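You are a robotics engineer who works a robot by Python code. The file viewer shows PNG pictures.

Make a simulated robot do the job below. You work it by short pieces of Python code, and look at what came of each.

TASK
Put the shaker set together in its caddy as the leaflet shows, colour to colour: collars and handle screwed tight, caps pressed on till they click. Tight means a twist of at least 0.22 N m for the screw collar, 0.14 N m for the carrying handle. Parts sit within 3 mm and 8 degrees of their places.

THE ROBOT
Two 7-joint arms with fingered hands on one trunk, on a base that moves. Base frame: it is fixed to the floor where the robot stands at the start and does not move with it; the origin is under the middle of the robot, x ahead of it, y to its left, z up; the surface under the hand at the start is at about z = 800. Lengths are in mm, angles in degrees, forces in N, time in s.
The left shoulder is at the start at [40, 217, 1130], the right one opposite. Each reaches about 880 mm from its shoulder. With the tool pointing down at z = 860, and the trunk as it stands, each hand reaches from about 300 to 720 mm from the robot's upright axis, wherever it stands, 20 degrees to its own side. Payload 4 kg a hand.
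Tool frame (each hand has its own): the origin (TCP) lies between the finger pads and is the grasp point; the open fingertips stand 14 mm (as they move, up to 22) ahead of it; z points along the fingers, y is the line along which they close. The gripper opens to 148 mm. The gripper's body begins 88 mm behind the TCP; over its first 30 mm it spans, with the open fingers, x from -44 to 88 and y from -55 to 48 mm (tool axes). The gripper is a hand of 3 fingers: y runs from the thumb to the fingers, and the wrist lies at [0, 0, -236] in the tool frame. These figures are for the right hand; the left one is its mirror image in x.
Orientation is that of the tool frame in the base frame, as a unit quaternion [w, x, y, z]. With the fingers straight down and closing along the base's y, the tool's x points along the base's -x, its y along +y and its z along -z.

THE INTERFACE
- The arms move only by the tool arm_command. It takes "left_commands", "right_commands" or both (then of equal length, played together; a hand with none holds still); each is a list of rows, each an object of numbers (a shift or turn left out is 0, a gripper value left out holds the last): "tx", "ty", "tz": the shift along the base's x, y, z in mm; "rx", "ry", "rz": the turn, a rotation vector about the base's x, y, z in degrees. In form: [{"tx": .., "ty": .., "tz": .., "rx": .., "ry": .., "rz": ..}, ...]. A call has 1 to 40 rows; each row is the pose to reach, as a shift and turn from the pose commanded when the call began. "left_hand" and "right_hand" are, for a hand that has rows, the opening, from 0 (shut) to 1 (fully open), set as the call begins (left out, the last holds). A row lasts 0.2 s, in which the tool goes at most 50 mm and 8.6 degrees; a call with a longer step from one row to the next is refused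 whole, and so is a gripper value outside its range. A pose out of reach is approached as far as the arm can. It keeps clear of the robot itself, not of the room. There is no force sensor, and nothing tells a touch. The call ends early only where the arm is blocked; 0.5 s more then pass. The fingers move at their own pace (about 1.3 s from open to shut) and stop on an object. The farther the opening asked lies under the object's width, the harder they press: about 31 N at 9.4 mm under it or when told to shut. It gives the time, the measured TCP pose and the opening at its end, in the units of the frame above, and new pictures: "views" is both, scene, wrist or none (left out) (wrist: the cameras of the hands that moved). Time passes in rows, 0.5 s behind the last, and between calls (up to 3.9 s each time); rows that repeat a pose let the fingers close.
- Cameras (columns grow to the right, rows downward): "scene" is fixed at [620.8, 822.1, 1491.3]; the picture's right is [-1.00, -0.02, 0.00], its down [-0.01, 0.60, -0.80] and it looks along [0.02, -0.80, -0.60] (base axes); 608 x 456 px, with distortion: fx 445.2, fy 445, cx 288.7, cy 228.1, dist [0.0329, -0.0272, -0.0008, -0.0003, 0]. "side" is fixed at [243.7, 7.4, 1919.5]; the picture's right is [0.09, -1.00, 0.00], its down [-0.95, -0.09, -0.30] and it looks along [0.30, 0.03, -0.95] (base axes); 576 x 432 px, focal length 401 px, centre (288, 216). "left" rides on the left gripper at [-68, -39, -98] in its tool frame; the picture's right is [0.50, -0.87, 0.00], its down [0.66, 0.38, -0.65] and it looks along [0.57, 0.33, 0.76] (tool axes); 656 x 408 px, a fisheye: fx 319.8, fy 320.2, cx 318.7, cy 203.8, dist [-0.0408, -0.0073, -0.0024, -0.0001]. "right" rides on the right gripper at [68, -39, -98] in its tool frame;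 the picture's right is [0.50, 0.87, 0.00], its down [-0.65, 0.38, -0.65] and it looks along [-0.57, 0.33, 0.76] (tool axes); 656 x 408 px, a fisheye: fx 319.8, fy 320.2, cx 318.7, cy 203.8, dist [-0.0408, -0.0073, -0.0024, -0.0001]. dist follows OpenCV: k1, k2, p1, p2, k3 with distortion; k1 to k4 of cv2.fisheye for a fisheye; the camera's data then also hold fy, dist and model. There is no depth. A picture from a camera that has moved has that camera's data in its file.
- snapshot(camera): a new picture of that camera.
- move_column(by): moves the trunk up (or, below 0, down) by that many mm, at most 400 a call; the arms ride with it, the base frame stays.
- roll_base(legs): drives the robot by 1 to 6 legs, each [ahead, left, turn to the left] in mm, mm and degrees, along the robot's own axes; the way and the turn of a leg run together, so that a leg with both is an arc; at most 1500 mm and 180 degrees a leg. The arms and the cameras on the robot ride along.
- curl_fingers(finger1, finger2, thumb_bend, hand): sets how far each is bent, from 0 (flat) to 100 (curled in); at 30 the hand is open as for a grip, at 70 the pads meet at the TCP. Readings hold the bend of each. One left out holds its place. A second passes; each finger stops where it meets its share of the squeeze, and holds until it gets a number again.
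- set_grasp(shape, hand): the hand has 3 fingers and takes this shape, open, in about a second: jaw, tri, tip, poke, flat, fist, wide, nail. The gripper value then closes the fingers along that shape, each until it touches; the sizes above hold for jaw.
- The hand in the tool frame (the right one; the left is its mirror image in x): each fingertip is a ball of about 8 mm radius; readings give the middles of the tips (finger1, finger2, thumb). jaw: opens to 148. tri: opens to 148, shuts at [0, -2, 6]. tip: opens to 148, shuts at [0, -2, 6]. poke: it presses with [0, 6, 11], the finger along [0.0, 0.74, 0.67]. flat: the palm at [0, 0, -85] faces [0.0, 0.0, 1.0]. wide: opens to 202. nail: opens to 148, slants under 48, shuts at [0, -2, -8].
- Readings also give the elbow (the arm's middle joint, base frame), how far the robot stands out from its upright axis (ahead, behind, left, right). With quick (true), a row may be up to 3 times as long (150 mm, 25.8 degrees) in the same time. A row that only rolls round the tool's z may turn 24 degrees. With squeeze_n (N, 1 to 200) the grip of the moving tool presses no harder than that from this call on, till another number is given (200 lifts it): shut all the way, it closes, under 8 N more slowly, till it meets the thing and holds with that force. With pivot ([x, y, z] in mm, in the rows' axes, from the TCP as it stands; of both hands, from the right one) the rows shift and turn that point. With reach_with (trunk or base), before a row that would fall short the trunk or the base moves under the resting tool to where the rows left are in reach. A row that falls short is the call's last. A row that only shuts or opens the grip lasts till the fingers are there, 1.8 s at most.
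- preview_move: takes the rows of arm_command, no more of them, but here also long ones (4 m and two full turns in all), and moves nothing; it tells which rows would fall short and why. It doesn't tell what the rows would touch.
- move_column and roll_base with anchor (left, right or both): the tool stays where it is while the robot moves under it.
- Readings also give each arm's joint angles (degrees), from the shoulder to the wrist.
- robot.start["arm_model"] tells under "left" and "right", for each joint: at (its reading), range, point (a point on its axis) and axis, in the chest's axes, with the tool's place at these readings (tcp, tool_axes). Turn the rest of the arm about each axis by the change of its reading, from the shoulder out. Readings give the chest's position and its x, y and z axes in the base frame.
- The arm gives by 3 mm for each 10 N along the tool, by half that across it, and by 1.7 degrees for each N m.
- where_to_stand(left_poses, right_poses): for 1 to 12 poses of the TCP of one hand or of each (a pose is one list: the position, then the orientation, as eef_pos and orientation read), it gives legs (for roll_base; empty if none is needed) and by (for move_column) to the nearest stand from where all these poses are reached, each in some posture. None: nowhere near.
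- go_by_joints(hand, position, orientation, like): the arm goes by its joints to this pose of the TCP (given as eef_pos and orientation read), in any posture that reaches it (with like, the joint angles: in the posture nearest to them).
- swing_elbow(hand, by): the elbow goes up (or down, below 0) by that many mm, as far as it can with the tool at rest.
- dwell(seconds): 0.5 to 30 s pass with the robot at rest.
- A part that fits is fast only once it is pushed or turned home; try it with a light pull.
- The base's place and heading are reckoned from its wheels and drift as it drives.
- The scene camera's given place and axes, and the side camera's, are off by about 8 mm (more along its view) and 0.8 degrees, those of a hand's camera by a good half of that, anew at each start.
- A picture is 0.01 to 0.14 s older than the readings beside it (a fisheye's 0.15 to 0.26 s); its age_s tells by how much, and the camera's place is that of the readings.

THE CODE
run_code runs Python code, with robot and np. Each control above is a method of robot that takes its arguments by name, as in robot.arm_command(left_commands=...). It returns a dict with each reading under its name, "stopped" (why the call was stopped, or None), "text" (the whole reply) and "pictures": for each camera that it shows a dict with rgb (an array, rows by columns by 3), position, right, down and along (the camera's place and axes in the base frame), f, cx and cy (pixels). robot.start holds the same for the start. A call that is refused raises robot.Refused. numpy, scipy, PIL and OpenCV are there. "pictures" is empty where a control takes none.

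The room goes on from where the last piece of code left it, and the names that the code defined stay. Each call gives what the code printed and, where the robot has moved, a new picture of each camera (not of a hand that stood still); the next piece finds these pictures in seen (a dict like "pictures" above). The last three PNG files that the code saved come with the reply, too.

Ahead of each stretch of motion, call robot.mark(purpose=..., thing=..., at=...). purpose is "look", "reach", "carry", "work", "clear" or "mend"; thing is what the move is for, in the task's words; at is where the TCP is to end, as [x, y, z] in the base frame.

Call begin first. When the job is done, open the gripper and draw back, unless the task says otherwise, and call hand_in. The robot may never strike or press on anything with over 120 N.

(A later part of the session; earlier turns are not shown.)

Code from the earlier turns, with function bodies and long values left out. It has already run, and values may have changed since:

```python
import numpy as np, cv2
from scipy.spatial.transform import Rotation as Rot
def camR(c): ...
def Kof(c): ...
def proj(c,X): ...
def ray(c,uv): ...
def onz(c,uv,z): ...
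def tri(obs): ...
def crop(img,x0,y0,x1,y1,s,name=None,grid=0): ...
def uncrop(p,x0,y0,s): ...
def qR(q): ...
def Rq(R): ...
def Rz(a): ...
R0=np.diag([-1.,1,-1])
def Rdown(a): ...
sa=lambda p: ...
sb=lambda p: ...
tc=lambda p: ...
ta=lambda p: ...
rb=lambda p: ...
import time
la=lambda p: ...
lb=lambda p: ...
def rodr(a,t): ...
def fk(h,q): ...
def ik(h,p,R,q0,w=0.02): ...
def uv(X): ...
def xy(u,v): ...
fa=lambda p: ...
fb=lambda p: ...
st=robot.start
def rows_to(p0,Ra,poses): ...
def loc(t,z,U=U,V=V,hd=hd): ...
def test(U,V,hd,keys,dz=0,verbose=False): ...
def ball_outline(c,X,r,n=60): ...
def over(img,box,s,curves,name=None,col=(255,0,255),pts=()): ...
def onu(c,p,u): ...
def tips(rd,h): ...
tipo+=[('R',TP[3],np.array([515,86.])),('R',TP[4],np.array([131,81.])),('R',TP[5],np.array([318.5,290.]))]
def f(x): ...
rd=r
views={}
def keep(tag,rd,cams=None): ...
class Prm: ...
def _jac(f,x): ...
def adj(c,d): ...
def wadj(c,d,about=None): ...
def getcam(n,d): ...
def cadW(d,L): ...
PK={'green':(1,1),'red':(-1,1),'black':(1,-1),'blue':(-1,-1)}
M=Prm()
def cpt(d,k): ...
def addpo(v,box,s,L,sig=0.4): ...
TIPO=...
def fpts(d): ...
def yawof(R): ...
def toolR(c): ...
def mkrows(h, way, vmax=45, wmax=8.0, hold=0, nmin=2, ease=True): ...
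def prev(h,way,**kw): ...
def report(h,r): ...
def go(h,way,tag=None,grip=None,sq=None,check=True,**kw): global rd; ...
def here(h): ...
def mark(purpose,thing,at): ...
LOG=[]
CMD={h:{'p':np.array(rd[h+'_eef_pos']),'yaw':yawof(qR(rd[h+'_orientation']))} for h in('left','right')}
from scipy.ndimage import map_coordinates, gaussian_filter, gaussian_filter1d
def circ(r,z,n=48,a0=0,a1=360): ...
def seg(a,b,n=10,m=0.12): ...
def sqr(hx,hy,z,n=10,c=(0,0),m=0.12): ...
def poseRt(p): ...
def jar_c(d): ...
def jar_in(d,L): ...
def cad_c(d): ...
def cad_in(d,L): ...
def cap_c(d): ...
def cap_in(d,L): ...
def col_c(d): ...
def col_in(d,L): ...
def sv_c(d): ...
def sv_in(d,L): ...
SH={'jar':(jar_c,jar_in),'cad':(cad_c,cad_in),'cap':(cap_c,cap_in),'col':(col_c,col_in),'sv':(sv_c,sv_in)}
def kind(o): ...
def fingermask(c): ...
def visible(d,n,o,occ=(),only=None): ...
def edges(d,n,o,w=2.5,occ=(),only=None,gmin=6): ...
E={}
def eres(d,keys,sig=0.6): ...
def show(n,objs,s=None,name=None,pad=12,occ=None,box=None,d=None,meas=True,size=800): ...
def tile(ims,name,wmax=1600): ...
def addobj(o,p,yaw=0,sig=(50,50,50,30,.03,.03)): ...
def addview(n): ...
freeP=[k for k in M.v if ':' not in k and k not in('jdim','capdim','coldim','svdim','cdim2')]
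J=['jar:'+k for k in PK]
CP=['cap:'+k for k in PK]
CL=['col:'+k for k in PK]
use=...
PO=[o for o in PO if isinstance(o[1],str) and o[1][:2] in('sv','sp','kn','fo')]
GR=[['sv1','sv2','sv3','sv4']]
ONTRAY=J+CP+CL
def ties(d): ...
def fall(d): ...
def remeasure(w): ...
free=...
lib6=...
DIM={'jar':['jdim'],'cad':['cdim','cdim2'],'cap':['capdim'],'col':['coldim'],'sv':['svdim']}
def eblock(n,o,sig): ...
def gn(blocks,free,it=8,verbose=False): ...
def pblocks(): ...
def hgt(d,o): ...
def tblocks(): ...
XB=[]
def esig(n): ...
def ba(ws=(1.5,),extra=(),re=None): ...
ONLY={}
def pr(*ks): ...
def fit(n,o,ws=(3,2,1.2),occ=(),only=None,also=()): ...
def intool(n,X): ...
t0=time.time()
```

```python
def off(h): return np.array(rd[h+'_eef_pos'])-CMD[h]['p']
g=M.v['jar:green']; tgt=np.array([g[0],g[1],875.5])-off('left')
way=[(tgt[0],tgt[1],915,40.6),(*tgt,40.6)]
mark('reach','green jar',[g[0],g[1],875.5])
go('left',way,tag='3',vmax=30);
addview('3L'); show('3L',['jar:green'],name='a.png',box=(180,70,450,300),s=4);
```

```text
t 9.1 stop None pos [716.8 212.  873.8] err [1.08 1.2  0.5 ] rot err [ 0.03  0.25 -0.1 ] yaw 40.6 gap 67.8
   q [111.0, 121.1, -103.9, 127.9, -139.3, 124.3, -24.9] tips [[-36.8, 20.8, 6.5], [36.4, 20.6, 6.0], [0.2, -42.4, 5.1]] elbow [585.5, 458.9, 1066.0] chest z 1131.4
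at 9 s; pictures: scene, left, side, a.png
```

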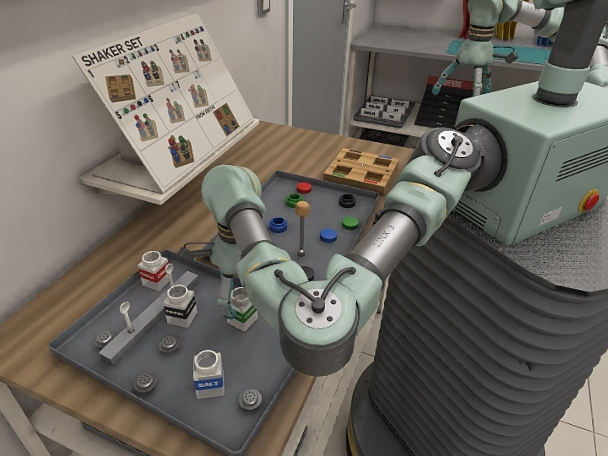

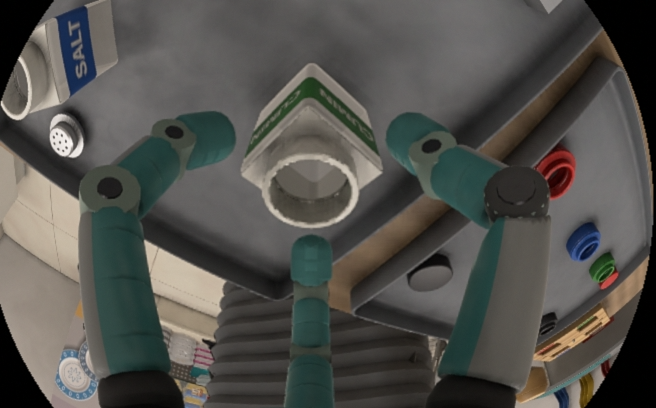

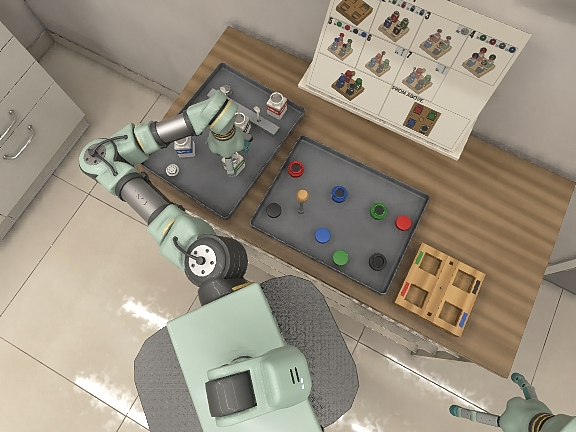

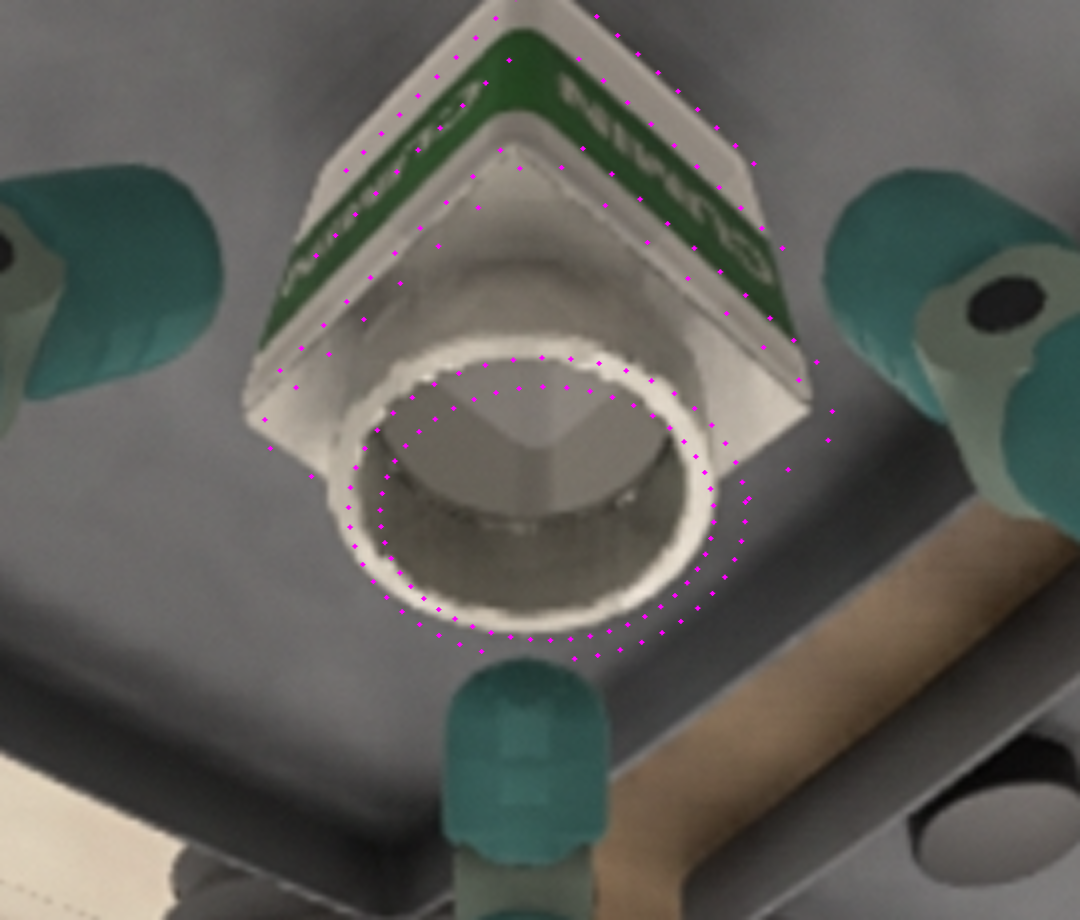

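```python
sn=robot.snapshot(camera='left'); print({k:v for k,v in sn.items() if k!='pictures'})
c2=sn['pictures']['left']; c=views['3L']
for a in(c,seen['left'],c2): print(a['position'],a['right'],a['along'],a['age_s'])
def shift(a,b,box):
    A=cv2.cvtColor(a[box[1]:box[3],box[0]:box[2]],cv2.COLOR_RGB2GRAY).astype(np.float32); B=cv2.cvtColor(b[box[1]:box[3],box[0]:box[2]],cv2.COLOR_RGB2GRAY).astype(np.float32)
    W=np.eye(2,3,dtype=np.float32); cc,W=cv2.findTransformECC(A,B,W,cv2.MOTION_TRANSLATION,(3,100,1e-6),None,3); return W[:,2],cc
print(shift(c['rgb'],c2['rgb'],(240,60,385,230)),shift(c['rgb'],seen['left']['rgb'],(240,60,385,230)))
for lg in LOG:
    r=lg[1]; p,R,_=fk('left',r['left_joint angles']); A=np.array(r['chest axes']).T
    print('fk',np.array(r['chest position'])+A@p,'read',r['left_eef_pos'],'cmd',lg[0]['p'],r['robot x, y, heading'],r['chest position'],r['chest axes'])
```

```text
{'stopped': None, 'text': 'taken', 'taken': ''}
[793.3 227.7 970.2] [ 0.18 -0.98 -0.  ] [-0.64 -0.12 -0.76] 0.171
[793.3 227.7 970.2] [ 0.18 -0.98 -0.  ] [-0.64 -0.12 -0.76] 0.171
[793.3 227.7 970.2] [ 0.18 -0.98 -0.  ] [-0.64 -0.12 -0.76] 0.171
(array([-0., -0.], dtype=float32), 0.9998867619445697) (array([-0., -0.], dtype=float32), 0.9998856888242216)
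fk [719.73 216.05 952.13] read [721.0, 212.0, 952.2] cmd [720.75 211.29 950.  ] [166.8, 94.1, -60.6] [167.5, 90.7, 1126.9] [[0.4934, -0.8698, -0.0024], [0.8698, 0.4934, -0.0008], [0.0018, -0.0017, 1.0]]
fk [715.59 214.49 875.29] read [716.8, 212.0, 873.8] cmd [715.72 210.8  873.3 ] [166.8, 94.0, -60.6] [167.9, 89.0, 1131.4] [[0.4933, -0.8698, -0.0024], [0.8698, 0.4933, -0.0007], [0.0018, -0.0017, 1.0]]
at 9 s; pictures: none, as the robot has not moved
```

```python
def locate(n,objs,ws=(7,5,3,2,1.5),sig=(3,3,3,.5,.5,.5),first=None):
    old=M.prior['w'+n]; M.prior['w'+n]=(np.zeros(6),np.array(sig,float))
    for i,w in enumerate(ws):
        L=objs if (first is None or i>=2) else first
        for o in L: E[n,o]=edges(M.v,n,o,w,occ=[q for q in objs if kind(q) in('jar','cad')],only=ONLY.get((n,o)))
        gn([eblock(n,o,max(.8,w/2)) for o in L if E[n,o]],['w'+n],8)
    M.prior['w'+n]=old; pr('w'+n)
M.v['w3L'][:]=[-1,-2.3,2,0,0,0]
locate('3L',['jar:green','jar:blue','cap:black','col:blue','col:green'],ws=(3,2,2,1.5))
tile([show('3L',['jar:green'],size=700),show('3L',['jar:blue'],size=600),show('3L',['cap:black'],size=400),show('3L',['col:blue','col:green'],size=500)],'a.png')
```

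```text
w3L [ 0.09 -2.49  3.57 -0.03  0.13  0.01] [0.06 0.05 0.08 0.02 0.07 0.02]
at 9 s; pictures: a.png
```

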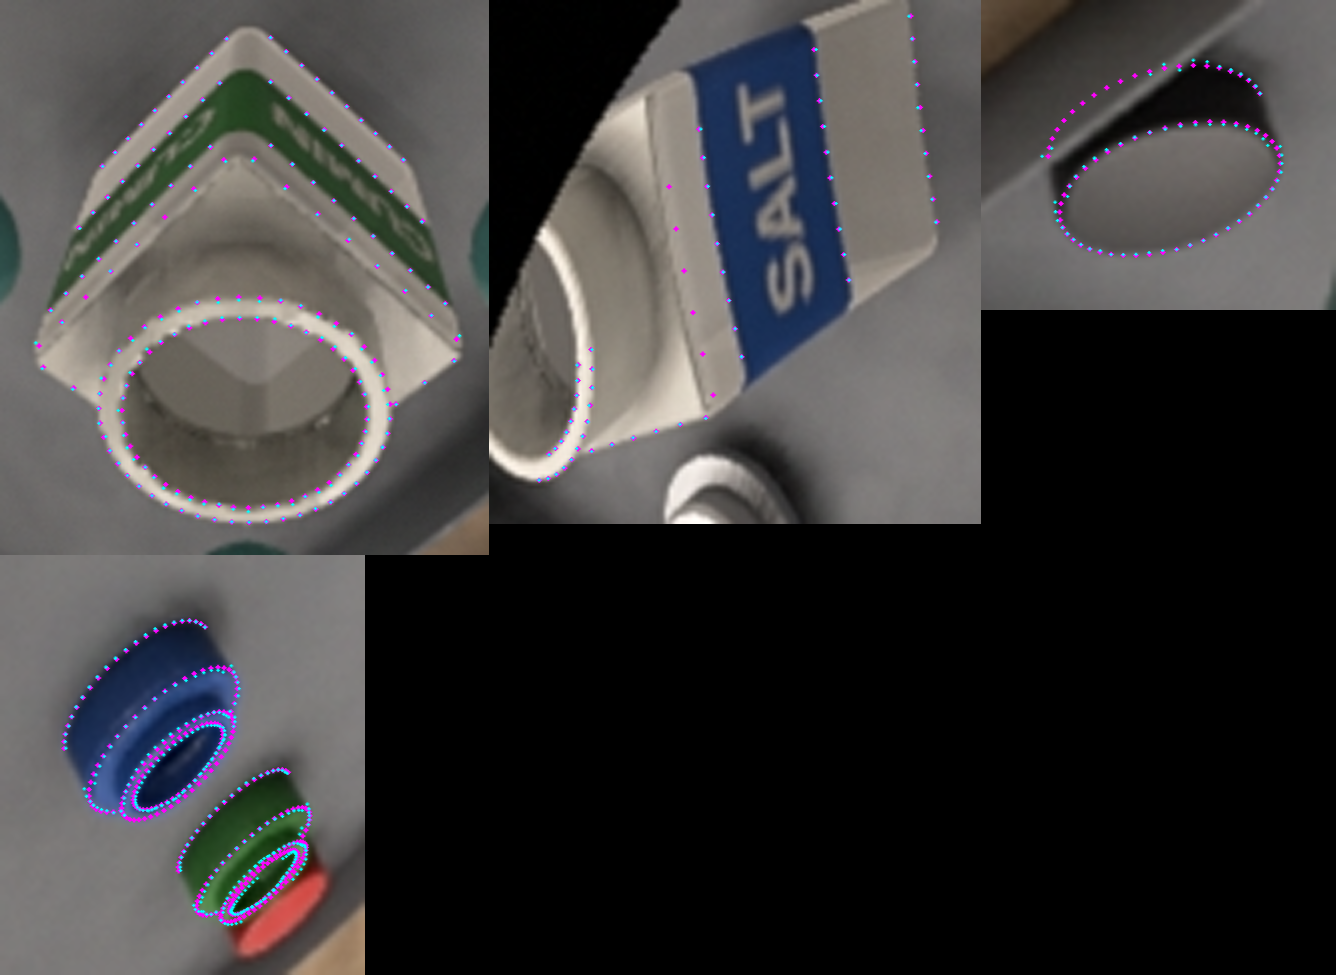

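```python
def grip(h,val,sq=None,tag=None):
    global rd
    a={h+'_commands':[dict(tx=0.)],h+'_hand':float(val)}
    if sq is not None: a['squeeze_n']=sq
    if tag: a['views']='wrist'
    r=robot.arm_command(**a); rd=r; report(h,r); LOG.append((dict(CMD[h]),{k:v for k,v in r.items() if k not in('pictures','text')}))
    if tag: keep(tag,r,r['pictures']); addview(tag+h[0].upper())
    return r
mark('reach','green jar',here('left'))
grip('left',0,15,'4'); print(rd['text'])
print(shift(views['3L']['rgb'],views['4L']['rgb'],(30,0,125,110)),shift(views['3L']['rgb'],views['4L']['rgb'],(560,215,625,295)),shift(views['3L']['rgb'],views['4L']['rgb'],(280,60,345,130)))
crop(views['4L']['rgb'],180,50,450,300,4,'a.png');
```

```text
t 10.6 stop None pos [716.1 211.8 875. ] err [0.38 1.   1.7 ] rot err [ 0.11  0.04 -0.1 ] yaw 40.6 gap 46.0
   q [111.0, 121.2, -103.7, 128.0, -139.2, 124.4, -25.0] tips [[-24.1, 14.3, 5.6], [26.3, 14.6, 5.4], [-0.4, -28.1, 4.8]] elbow [584.3, 455.6, 1065.9] chest z 1131.3
t: 10.6
left_eef_pos: [716.1, 211.8, 875.0]
left_orientation: [0.0, -0.346, 0.938, 0.001]
left_finger_gap: 46.0
left_shape: jaw
left_bend: [59.0, 59.0, 58.0]
left_fingertips: [[-24.1, 14.3, 5.6], [26.3, 14.6, 5.4], [-0.4, -28.1, 4.8]]
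left_joint angles: [111.0, 121.2, -103.7, 128.0, -139.2, 124.4, -25.0]
left_elbow: [584.3, 455.6, 1065.9]
right_eef_pos: [140.3, -416.6, 1040.9]
right_orientation: [-0.001, 0.503, 0.864, 0.001]
right_finger_gap: 147.6
right_shape: jaw
right_bend: [30.0, 30.0, 30.0]
right_fingertips: [[71.1, 40.6, 6.1], [-71.2, 40.9, 6.2], [0.3, -81.5, 6.1]]
right_joint angles: [105.2, 53.4, -82.3, 111.6, -122.4, 132.4, 102.3]
right_elbow: [-129.8, -386.5, 1201.4]
left joints allow a turn about the tool's z of: [160.0, -220.0]
trunk travel left (down, up): [-300.0, 206.0]
robot x, y, heading: [166.8, 94.1, -60.6]
stands out: [512.0, 276.0, 640.0, 561.0]
chest position: [167.4, 89.0, 1131.3]
chest axes: [[0.4934, -0.8698, -0.0022], [0.8698, 0.4934, -0.0004], [0.0014, -0.0017, 1.0]]
(array([-0.86,  0.45], dtype=float32), 0.9888952484166694) (array([0.27, 0.27], dtype=float32), 0.9851861467862486) (array([ 0.75, -5.92], dtype=float32), 0.9704136399054512)
at 11 s; pictures: scene, left, side, a.png
```

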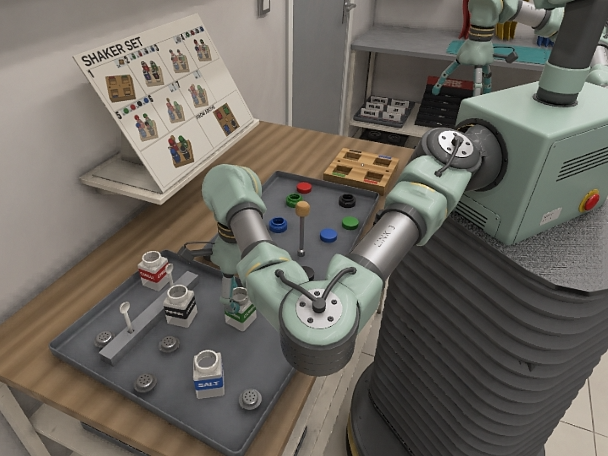

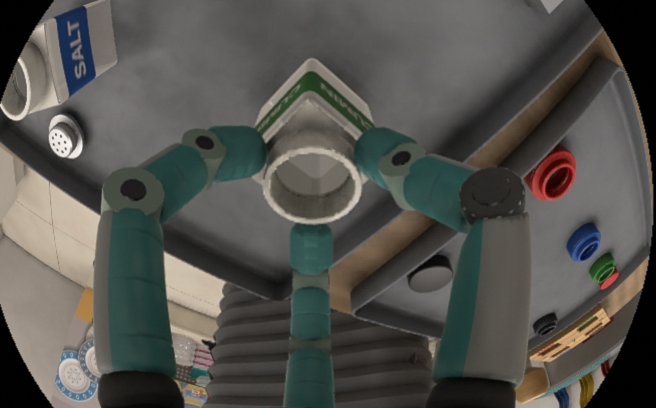

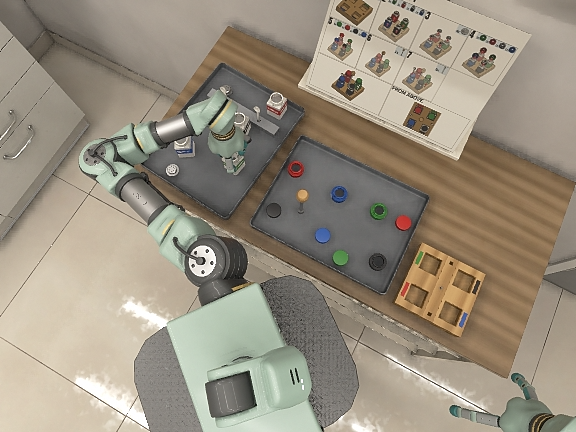

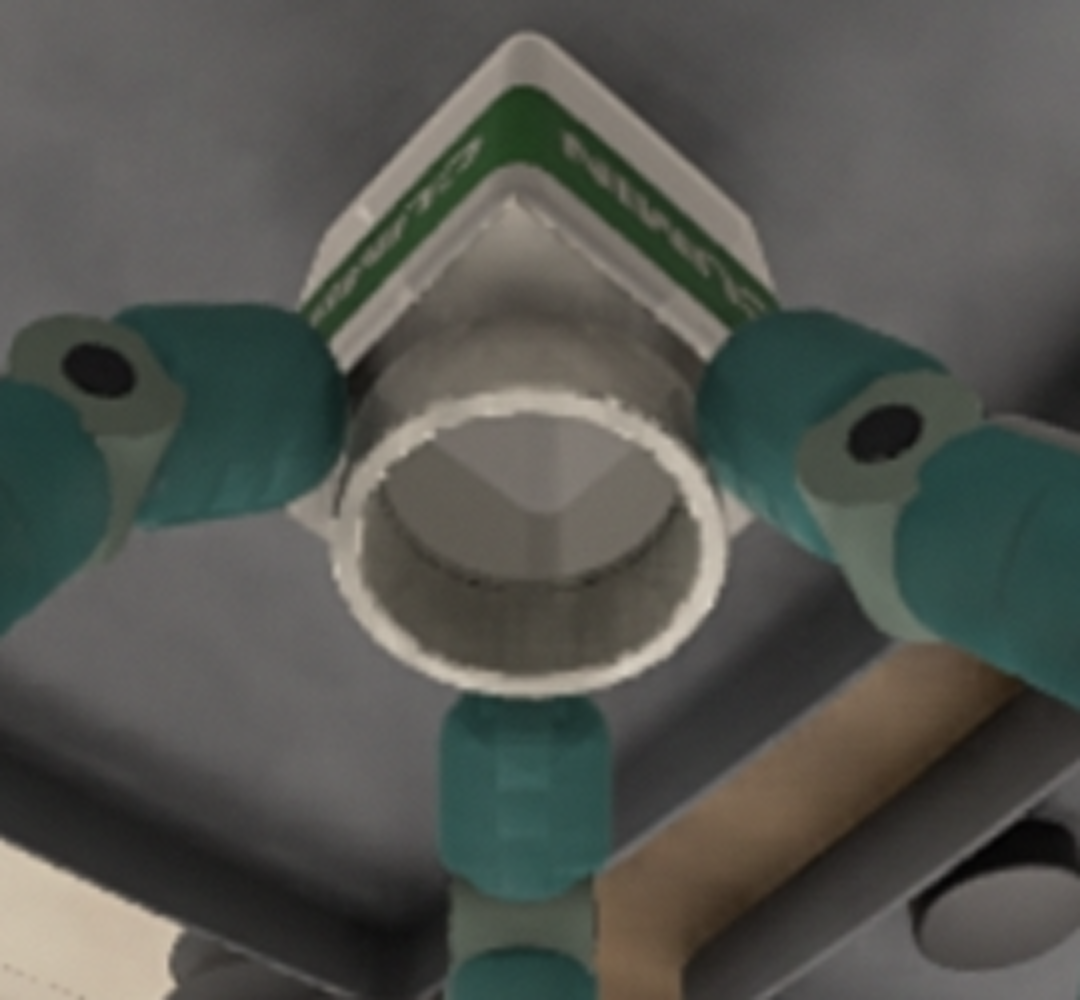

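```python
def addview(n): M.add('w'+n,np.zeros(6),[1.5,1.5,1.5,.12,.12,.12])
for n in('1L','2L','3L','4L','1R'): M.prior['w'+n]=(np.zeros(6),np.array([1.5,1.5,1.5,.12,.12,.12]))
M.v['w4L']=M.v['w3L'].copy()
locate('4L',['jar:blue','cap:black','col:blue','col:green','col:red'],ws=(2,1.5))
def heldobj(o,src,tilt=3): M.add(o,M.v[src] if isinstance(src,str) else src,[50,50,50,30,tilt,tilt])
heldobj('jar:h4','jar:green'); M.v['jar:h4'][0]+=2
fit('4L','jar:h4',(4,3,2,1.2))
def relpose(n,o):
    c=views[n]; w=M.v['w'+n]; h=c['cam']; Rt=Rot.from_rotvec(np.radians(w[3:])).as_matrix()@toolR(c); pt=np.array(c['rd'][h+'_eef_pos'])+w[:3]
    R,t=poseRt(M.v[o]); return Rt.T@R,Rt.T@(t-pt)
def prel(n,o):
    R,t=relpose(n,o); Q=R0@R; print('in tool',t,'axis',R[:,2]*57.3*[1,1,0],'yaw',np.degrees(np.arctan2(Q[1,0],Q[0,0])).round(2))
prel('4L','jar:h4'); prel('3L','jar:green')
show('4L',['jar:h4'],name='a.png');
```

```text
w4L [-0.81 -2.67  2.79  0.01 -0.5   0.03] [0.12 0.18 0.13 0.04 0.09 0.03]
fit 4L jar:h4 [719.52 209.89 875.91  57.55   0.85   0.63] sd [0.15 0.07 0.21 0.36 0.14 0.16] n 122 mad 0.31
in tool [-3.7  -2.15  1.92] axis [-0.38 -1.33 -0.  ] yaw 17.13
in tool [-0.6   2.11  2.71] axis [ 0.07  0.21 -0.  ] yaw 16.42
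at 11 s; pictures: a.png
```

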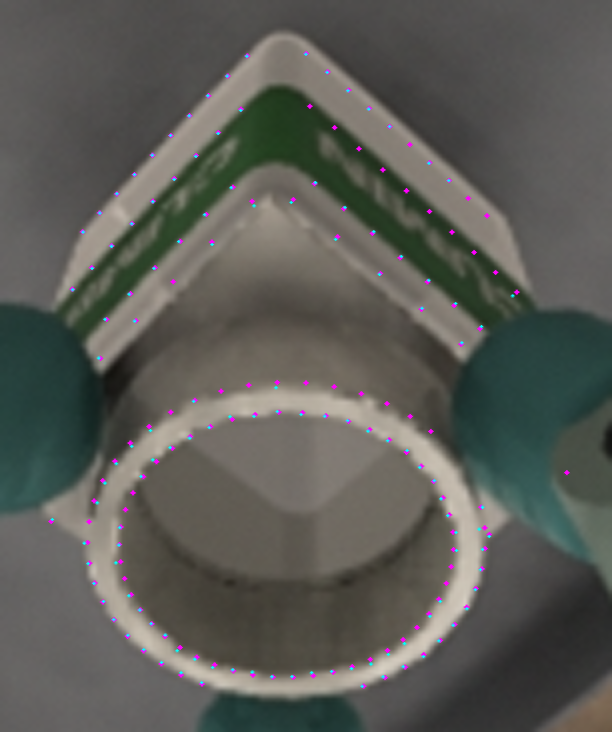

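```python
POL={'jar':{'in':1,'out':-1,'l1':-1,'l2':1,'sh':-1},'cad':{**{'p'+k:1 for k in PK},**{'t'+k:1 for k in PK},**{'f'+k:-1 for k in PK},'h1':1,'h-1':1,'top':-1},'col':{'in':1},'cap':{},'sv':{}}
def edges(d,n,o,w=2.5,occ=(),only=None,gmin=5):
    c=views[n]
    if 'fl' not in c: c['fl']=gaussian_filter(c['rgb'].astype(float),(.5,.5,0))
    res=[]; cam=getcam(n,d); R,t=poseRt(d[o]); K=SH[kind(o)][0](d)
    for name,(idx,p,nn) in visible(d,n,o,occ,only).items():
        if not len(idx): continue
        p=p[idx]; nn=nn[idx]; s=np.arange(-w-1,w+1.01,0.1); tg_=np.c_[-nn[:,1],nn[:,0]]
        L,Tg,_=K[name]; sg=np.sign(((proj(cam,(L[idx]+0.05*np.cross(Tg[idx],[0,0,1]))@R.T+t)-p)*nn).sum(1))
        pr_=0
        for a in(-1,0,1):
            Q=p[:,None]+s[None,:,None]*nn[:,None]+a*0.8*tg_[:,None]
            pr_=pr_+np.stack([map_coordinates(c['fl'][...,k],[Q[...,1],Q[...,0]],order=1,mode='nearest') for k in range(3)],-1)/3
        G=gaussian_filter1d(pr_,4,axis=1,order=1,mode='nearest')*10; g=np.linalg.norm(G,axis=-1)/np.sqrt(3)
        pk=(g[:,1:-1]>g[:,:-2])&(g[:,1:-1]>=g[:,2:])&(np.abs(s[1:-1])<=w)&(g[:,1:-1]>gmin)
        po=POL.get(kind(o),{}).get(name,0)
        if po: pk&=(G.sum(-1)[:,1:-1]*sg[:,None]*po>0)
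        sc=np.where(pk,np.sqrt(g[:,1:-1])*np.exp(-.5*(s[1:-1]/(0.9*w))**2),0); j=sc.argmax(1); ok=sc.max(1)>0
        if ok.any():
            jj=j+1; ii=np.arange(len(j)); a_,b_,c_=g[ii,jj-1],g[ii,jj],g[ii,jj+1]; ds=0.05*(a_-c_)/(a_-2*b_+c_-1e-9)
            res.append((name,idx[ok],(p+(s[jj]+np.clip(ds,-.1,.1))[:,None]*nn)[ok],nn[ok]))
    return res
def fit(n,o,ws=(3,2,1.2),occ=(),only=None,also=()):
    for w in ws:
        E[n,o]=edges(M.v,n,o,w,occ=occ,only=only or ONLY.get((n,o)))
        if w>2: gn([eblock(n,o,w)],[o],5)
        b=eblock(n,o,.8); gn([b],[o]+list(also),10)
    r=b[0](M.v)*.8; print('fit',n,o,M.v[o],'sd',M.sd[o],'n',len(r),'mad %.2f'%np.median(np.abs(r)))
fit('4L','jar:h4',(6,4,3,2,1.2)); prel('4L','jar:h4')
def tipcentre(r,h='left'):
    T_=np.array(r[h+'_fingertips']); A=2*(T_[1:,:2]-T_[0,:2]); b=(T_[1:,:2]**2).sum(1)-(T_[0,:2]**2).sum(); c=np.linalg.solve(A,b); return c,np.linalg.norm(T_[0,:2]-c),T_[:,2].mean()
print(tipcentre(rd),tipcentre(views['3L']['rd']),tipcentre(st))
def heldtie(n,o,sig=.6):
    c,_,z=tipcentre(views[n]['rd'],views[n]['cam']); h=views[n]['cam']; Rt0=toolR(views[n]); p0_=np.array(views[n]['rd'][h+'_eef_pos'])
    def f(d):
        w=d['w'+n]; Rt=Rot.from_rotvec(np.radians(w[3:])).as_matrix()@Rt0; R,t=poseRt(d[o]); tt=Rt.T@(t-p0_-w[:3]); a=Rt.T@R[:,2]
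        return (tt[:2]+a[:2]*(z-tt[2])/a[2]-c)/sig
    return f,[o,'w'+n],False
XB.append(heldtie('4L','jar:h4'))
use['3L']=['jar:green','jar:blue','cap:black','col:blue','col:green']; use['4L']=['jar:h4','jar:blue','cap:black','col:blue','col:green','col:red']
for n in('3L','4L'): ONLY[n,'cap:black']=['top']
for n in('2L','3L','4L'): ONLY[n,'col:red']=['in','bead','sh']
print(ba((1.5,1.2))); pr('dleft','w1L','w2L','w3L','w4L','jdim','floor','cad:','jar:green','jar:h4'); prel('4L','jar:h4')
ims=[show('4L',['jar:h4'])]
for n in('4L','1L'):
    c=adj(views[n],M.v['dleft']); ims.append(over(c['rgb'],(70,60,550,330),2,[ball_outline(c,X,9.8) for X in tips(views[n]['rd'],'left')]))
tile(ims,'a.png')
```

```text
fit 4L jar:h4 [719.52 210.02 876.12  57.93   0.06  -0.43] sd [0.14 0.07 0.2  0.29 0.13 0.14] n 140 mad 0.17
in tool [-3.79 -2.06  1.71] axis [-0.07 -0.05 -0.  ] yaw 17.51
(array([1.18, 0.61]), np.float64(28.751777579826324), np.float64(5.266666666666667)) (array([-0.26, -0.24]), np.float64(42.165507644315326), np.float64(5.866666666666667)) (array([ 0.2 , -0.99]), np.float64(82.00933838509738), np.float64(5.766666666666667))
644.9554814561395
dleft [ 2.3  -1.44  5.77  0.74 -0.44  0.23] [0.54 0.63 0.79 0.08 0.09 0.1 ]
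w1L [ 0.64 -2.97 -0.79  0.03  0.09 -0.04] [0.95 0.97 0.85 0.09 0.1  0.07]
w2L [ 1.64  1.22 -0.7   0.07 -0.01  0.03] [0.79 0.81 0.7  0.07 0.08 0.06]
w3L [ 1.7  -1.19  2.83 -0.02  0.08 -0.02] [0.78 0.8  0.72 0.07 0.08 0.06]
w4L [ 0.47 -0.13  0.93  0.02  0.    0.09] [0.79 0.81 0.73 0.07 0.08 0.06]
jdim [18.78 15.96 15.1  22.39 22.98 71.65 21.66 47.1  23.13] [0.06 0.05 0.16 0.08 0.14 0.25 0.22 0.26 0.12]
floor [801.33] [0.99]
cad: [ 409.32 -380.32  830.45  -23.03    0.     -0.  ] [1.   1.05 1.02 0.12 0.03 0.03]
jar:green [714.44 211.9  873.06  57.08  -0.     0.  ] [0.85 0.88 0.94 0.22 0.03 0.03]
jar:h4 [717.23 211.59 872.94  58.06   0.1   -0.25] [0.86 0.89 0.96 0.3  0.13 0.17]
in tool [-0.44 -0.49  2.99] axis [ 0.19  0.14 -0.  ] yaw 17.59
at 11 s; pictures: a.png
```

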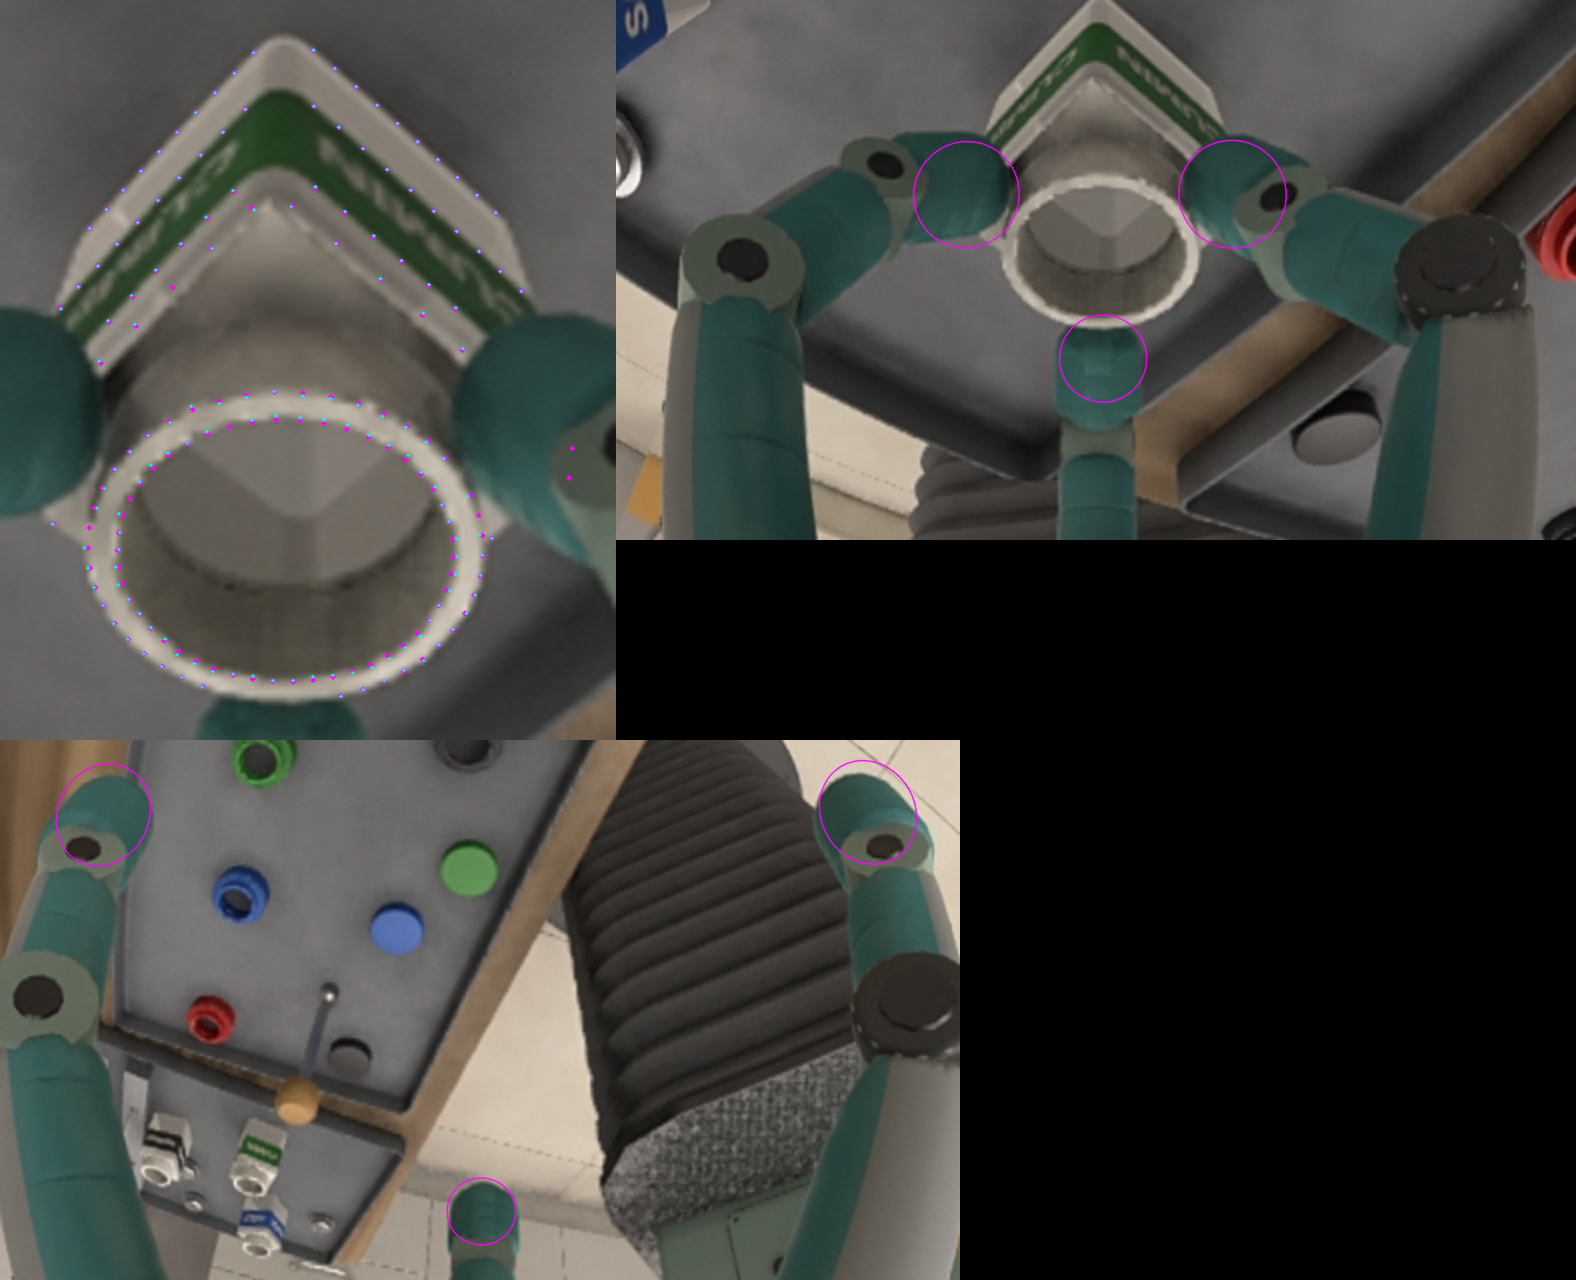

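```python
views['4S']=dict(seen['scene'],cam='scene'); views['4T']=dict(seen['side'],cam='side')
w=M.v['w4L']; TPn=[X+w[:3] for X in tips(views['4L']['rd'],'left')]
ims=[]
for n,box in(('4S',(210,270,270,335)),('4T',(205,125,260,185))):
    c=getcam(n,M.v); R,t=poseRt(M.v['jar:h4'])
    cur=[ball_outline(c,X,9.8) for X in TPn]+[proj(c,circ(19,z,60)[0]@R.T+t) for z in(0,-15)]
    ims+=[crop(c['rgb'],*box,8),over(c['rgb'],box,8,cur)]
c=getcam('4L',M.v); cur=[proj(c,circ(19,z,100)[0]@R.T+t) for z in(0,-5,-10,-15)]
ims.append(over(c['rgb'],(210,100,420,290),5,cur))
tile(ims,'a.png',1900)
```

```text
at 11 s; pictures: a.png
```

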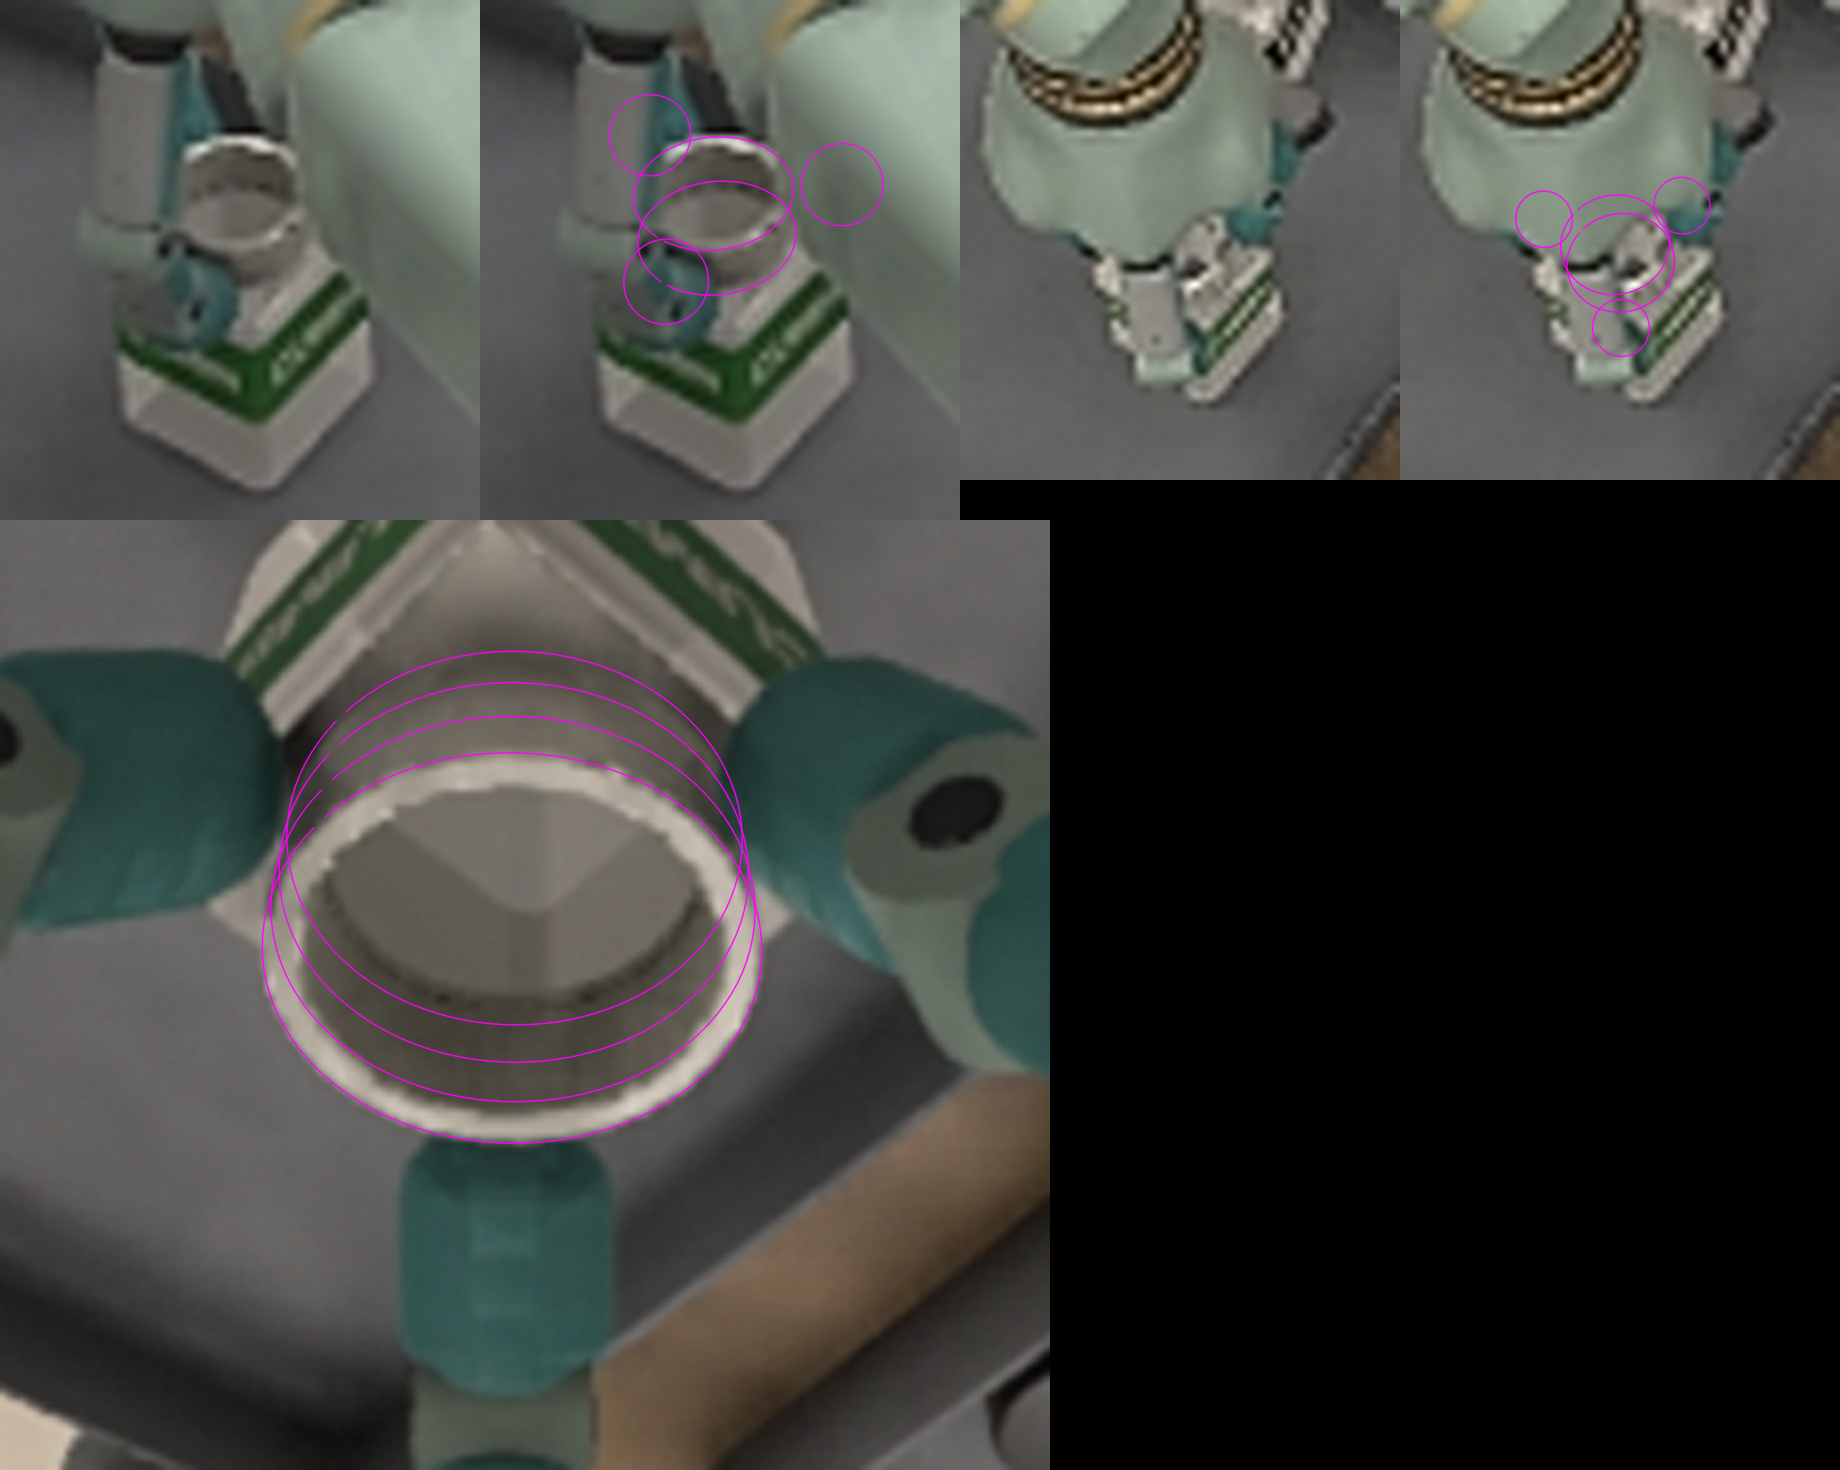

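```python
h0=here('left')
mark('carry','green jar',[472,-356,885])
go('left',[(h0[0],h0[1],h0[2]+40,h0[3])],tag='5',vmax=18); addview('5L')
M.v['w5L']=M.v['w4L'].copy()
heldobj('jar:h5','jar:h4'); M.v['jar:h5'][:3]+=np.array(rd['left_eef_pos'])-views['4L']['rd']['left_eef_pos']
fit('5L','jar:h5',(6,4,3,2,1.2)); prel('5L','jar:h5'); print(tipcentre(rd),rd['left_bend'])
tile([show('5L',['jar:h5']),crop(views['5L']['rgb'],210,50,420,290,4)],'a.png')
```

```text
t 12.0 stop None pos [716.  211.9 914. ] err [0.28 1.1  0.7 ] rot err [ 0.11  0.04 -0.1 ] yaw 40.6 gap 43.8
   q [106.5, 119.5, -93.6, 128.0, -136.7, 129.9, -27.2] tips [[-24.1, 14.3, 5.6], [26.4, 13.5, 5.3], [0.1, -27.1, 4.4]] elbow [590.6, 454.4, 1088.0] chest z 1131.3
fit 5L jar:h5 [715.38 211.52 912.11  58.8    0.34  -0.43] sd [0.14 0.06 0.19 0.27 0.12 0.13] n 143 mad 0.18
in tool [0.99 0.51 2.81] axis [ 0.44  0.09 -0.  ] yaw 18.32
(array([0.95, 1.17]), np.float64(28.28154926958309), np.float64(5.1)) [60.0, 58.0, 58.0]
at 12 s; pictures: scene, left, side, a.png
```

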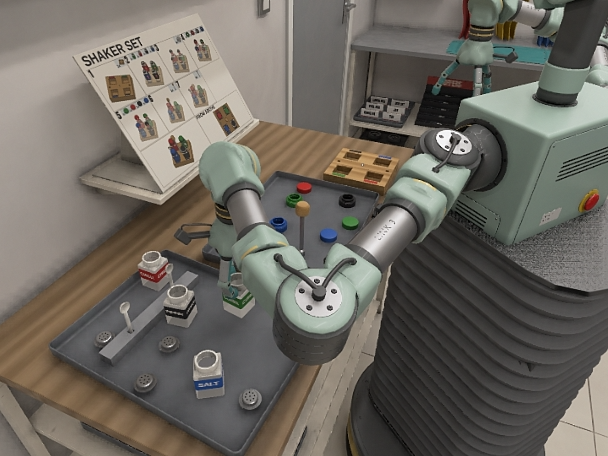

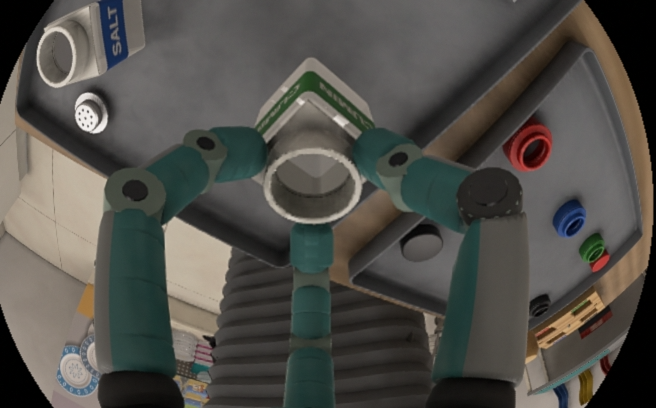

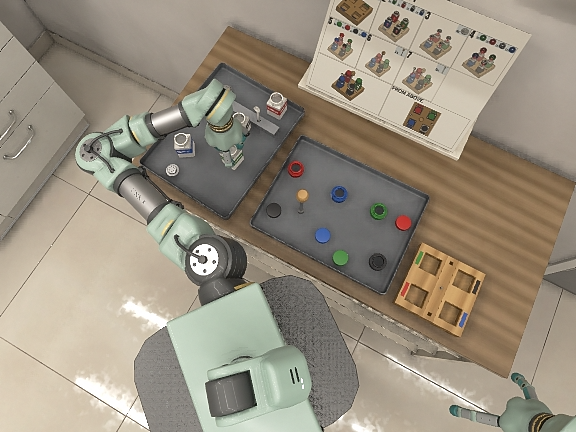

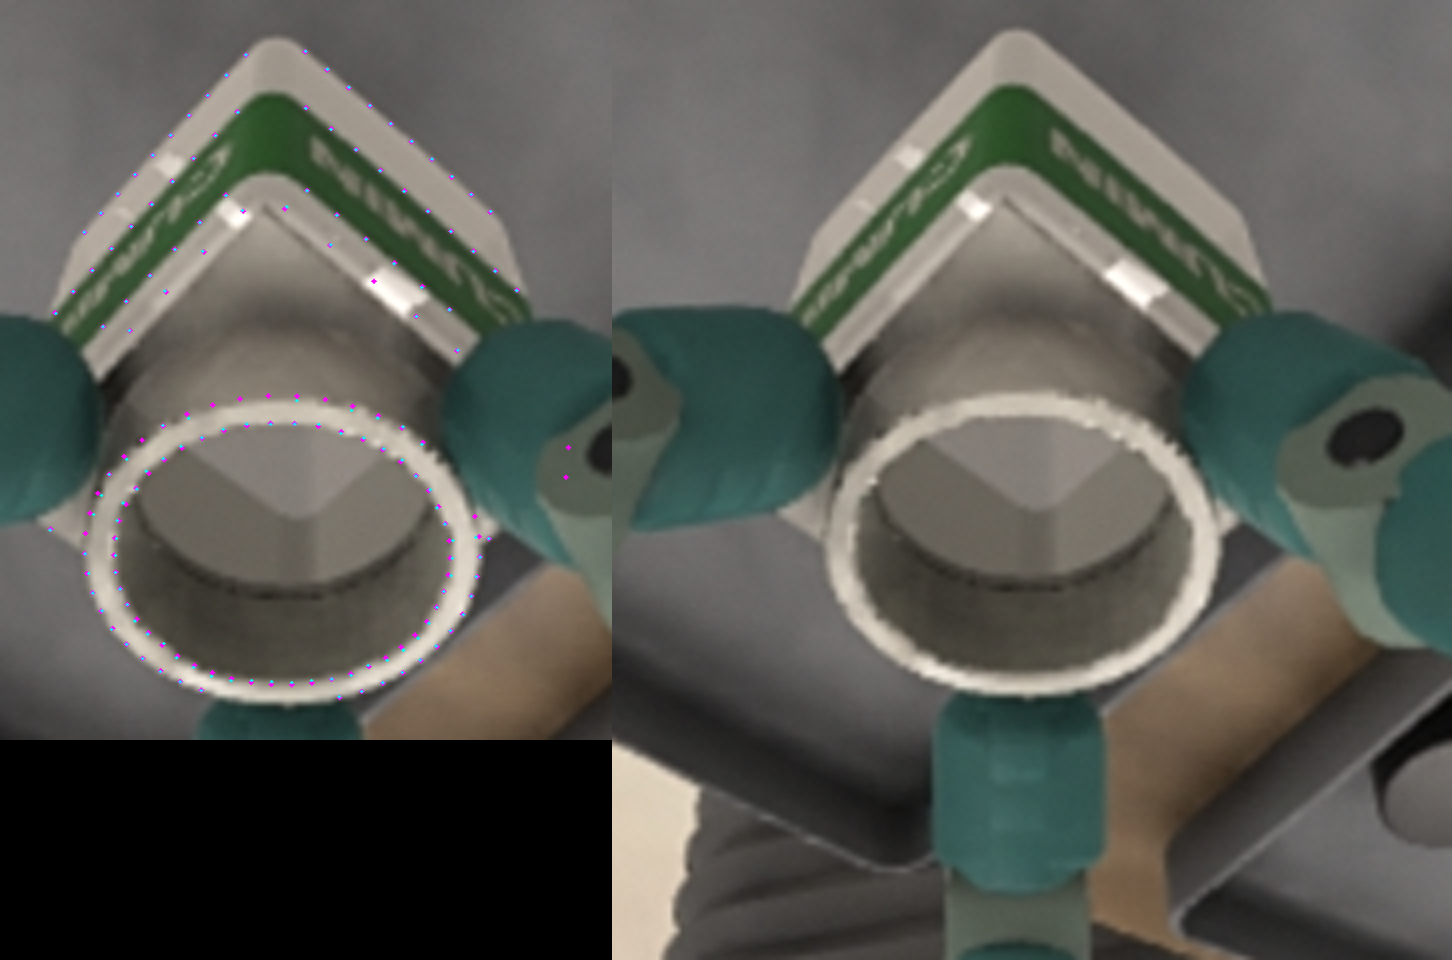

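```python
for n in('0L','1L','2L','3L','4L','5L','0R','1R'):
    c=views[n]; h=c['cam']; R=toolR(c); Rq_=qR(c['rd'][h+'_orientation'])
    print(n,R.T@(c['position']-c['rd'][h+'_eef_pos']),Rot.from_matrix(R@Rq_.T).as_rotvec(degrees=True),c['position'],M.v.get('w'+n))
```

```text
0L [-67.91 -36.79 -96.3 ] [-0. -0.  0.] [ 513.7   39.8 1238.9] None
1L [-67.34 -39.75 -97.81] [-0.19  0.1   0.04] [ 451.4 -335.  1240.7] [ 0.64 -2.97 -0.79  0.03  0.09 -0.04]
2L [-67.6  -40.38 -95.76] [ 0.02 -0.07 -0.02] [ 798.7  225.2 1047.9] [ 1.64  1.22 -0.7   0.07 -0.01  0.03]
3L [-68.42 -37.51 -96.45] [ 0.11 -0.19  0.02] [793.3 227.7 970.2] [ 1.7  -1.19  2.83 -0.02  0.08 -0.02]
4L [-69.1  -39.36 -96.47] [-0.05 -0.06 -0.1 ] [794.2 226.5 971.5] [ 0.47 -0.13  0.93  0.02  0.    0.09]
5L [-67.59 -38.24 -96.63] [-0.01 -0.08 -0.11] [ 792.2  226.4 1010.7] [ 0.47 -0.13  0.93  0.02  0.    0.09]
0R [ 67.58 -41.39 -96.43] [ 0. -0. -0.] [ 362.3 -315.5 1137.8] [-2.22  0.43  0.08  0.01 -0.    0.03]
1R [ 66.36 -39.62 -97.65] [-0.13  0.03 -0.02] [  72.2 -377.8 1138.1] [ 0.13  1.55 -0.66 -0.02  0.08  0.05]
at 12 s; pictures: none, as the robot has not moved
```

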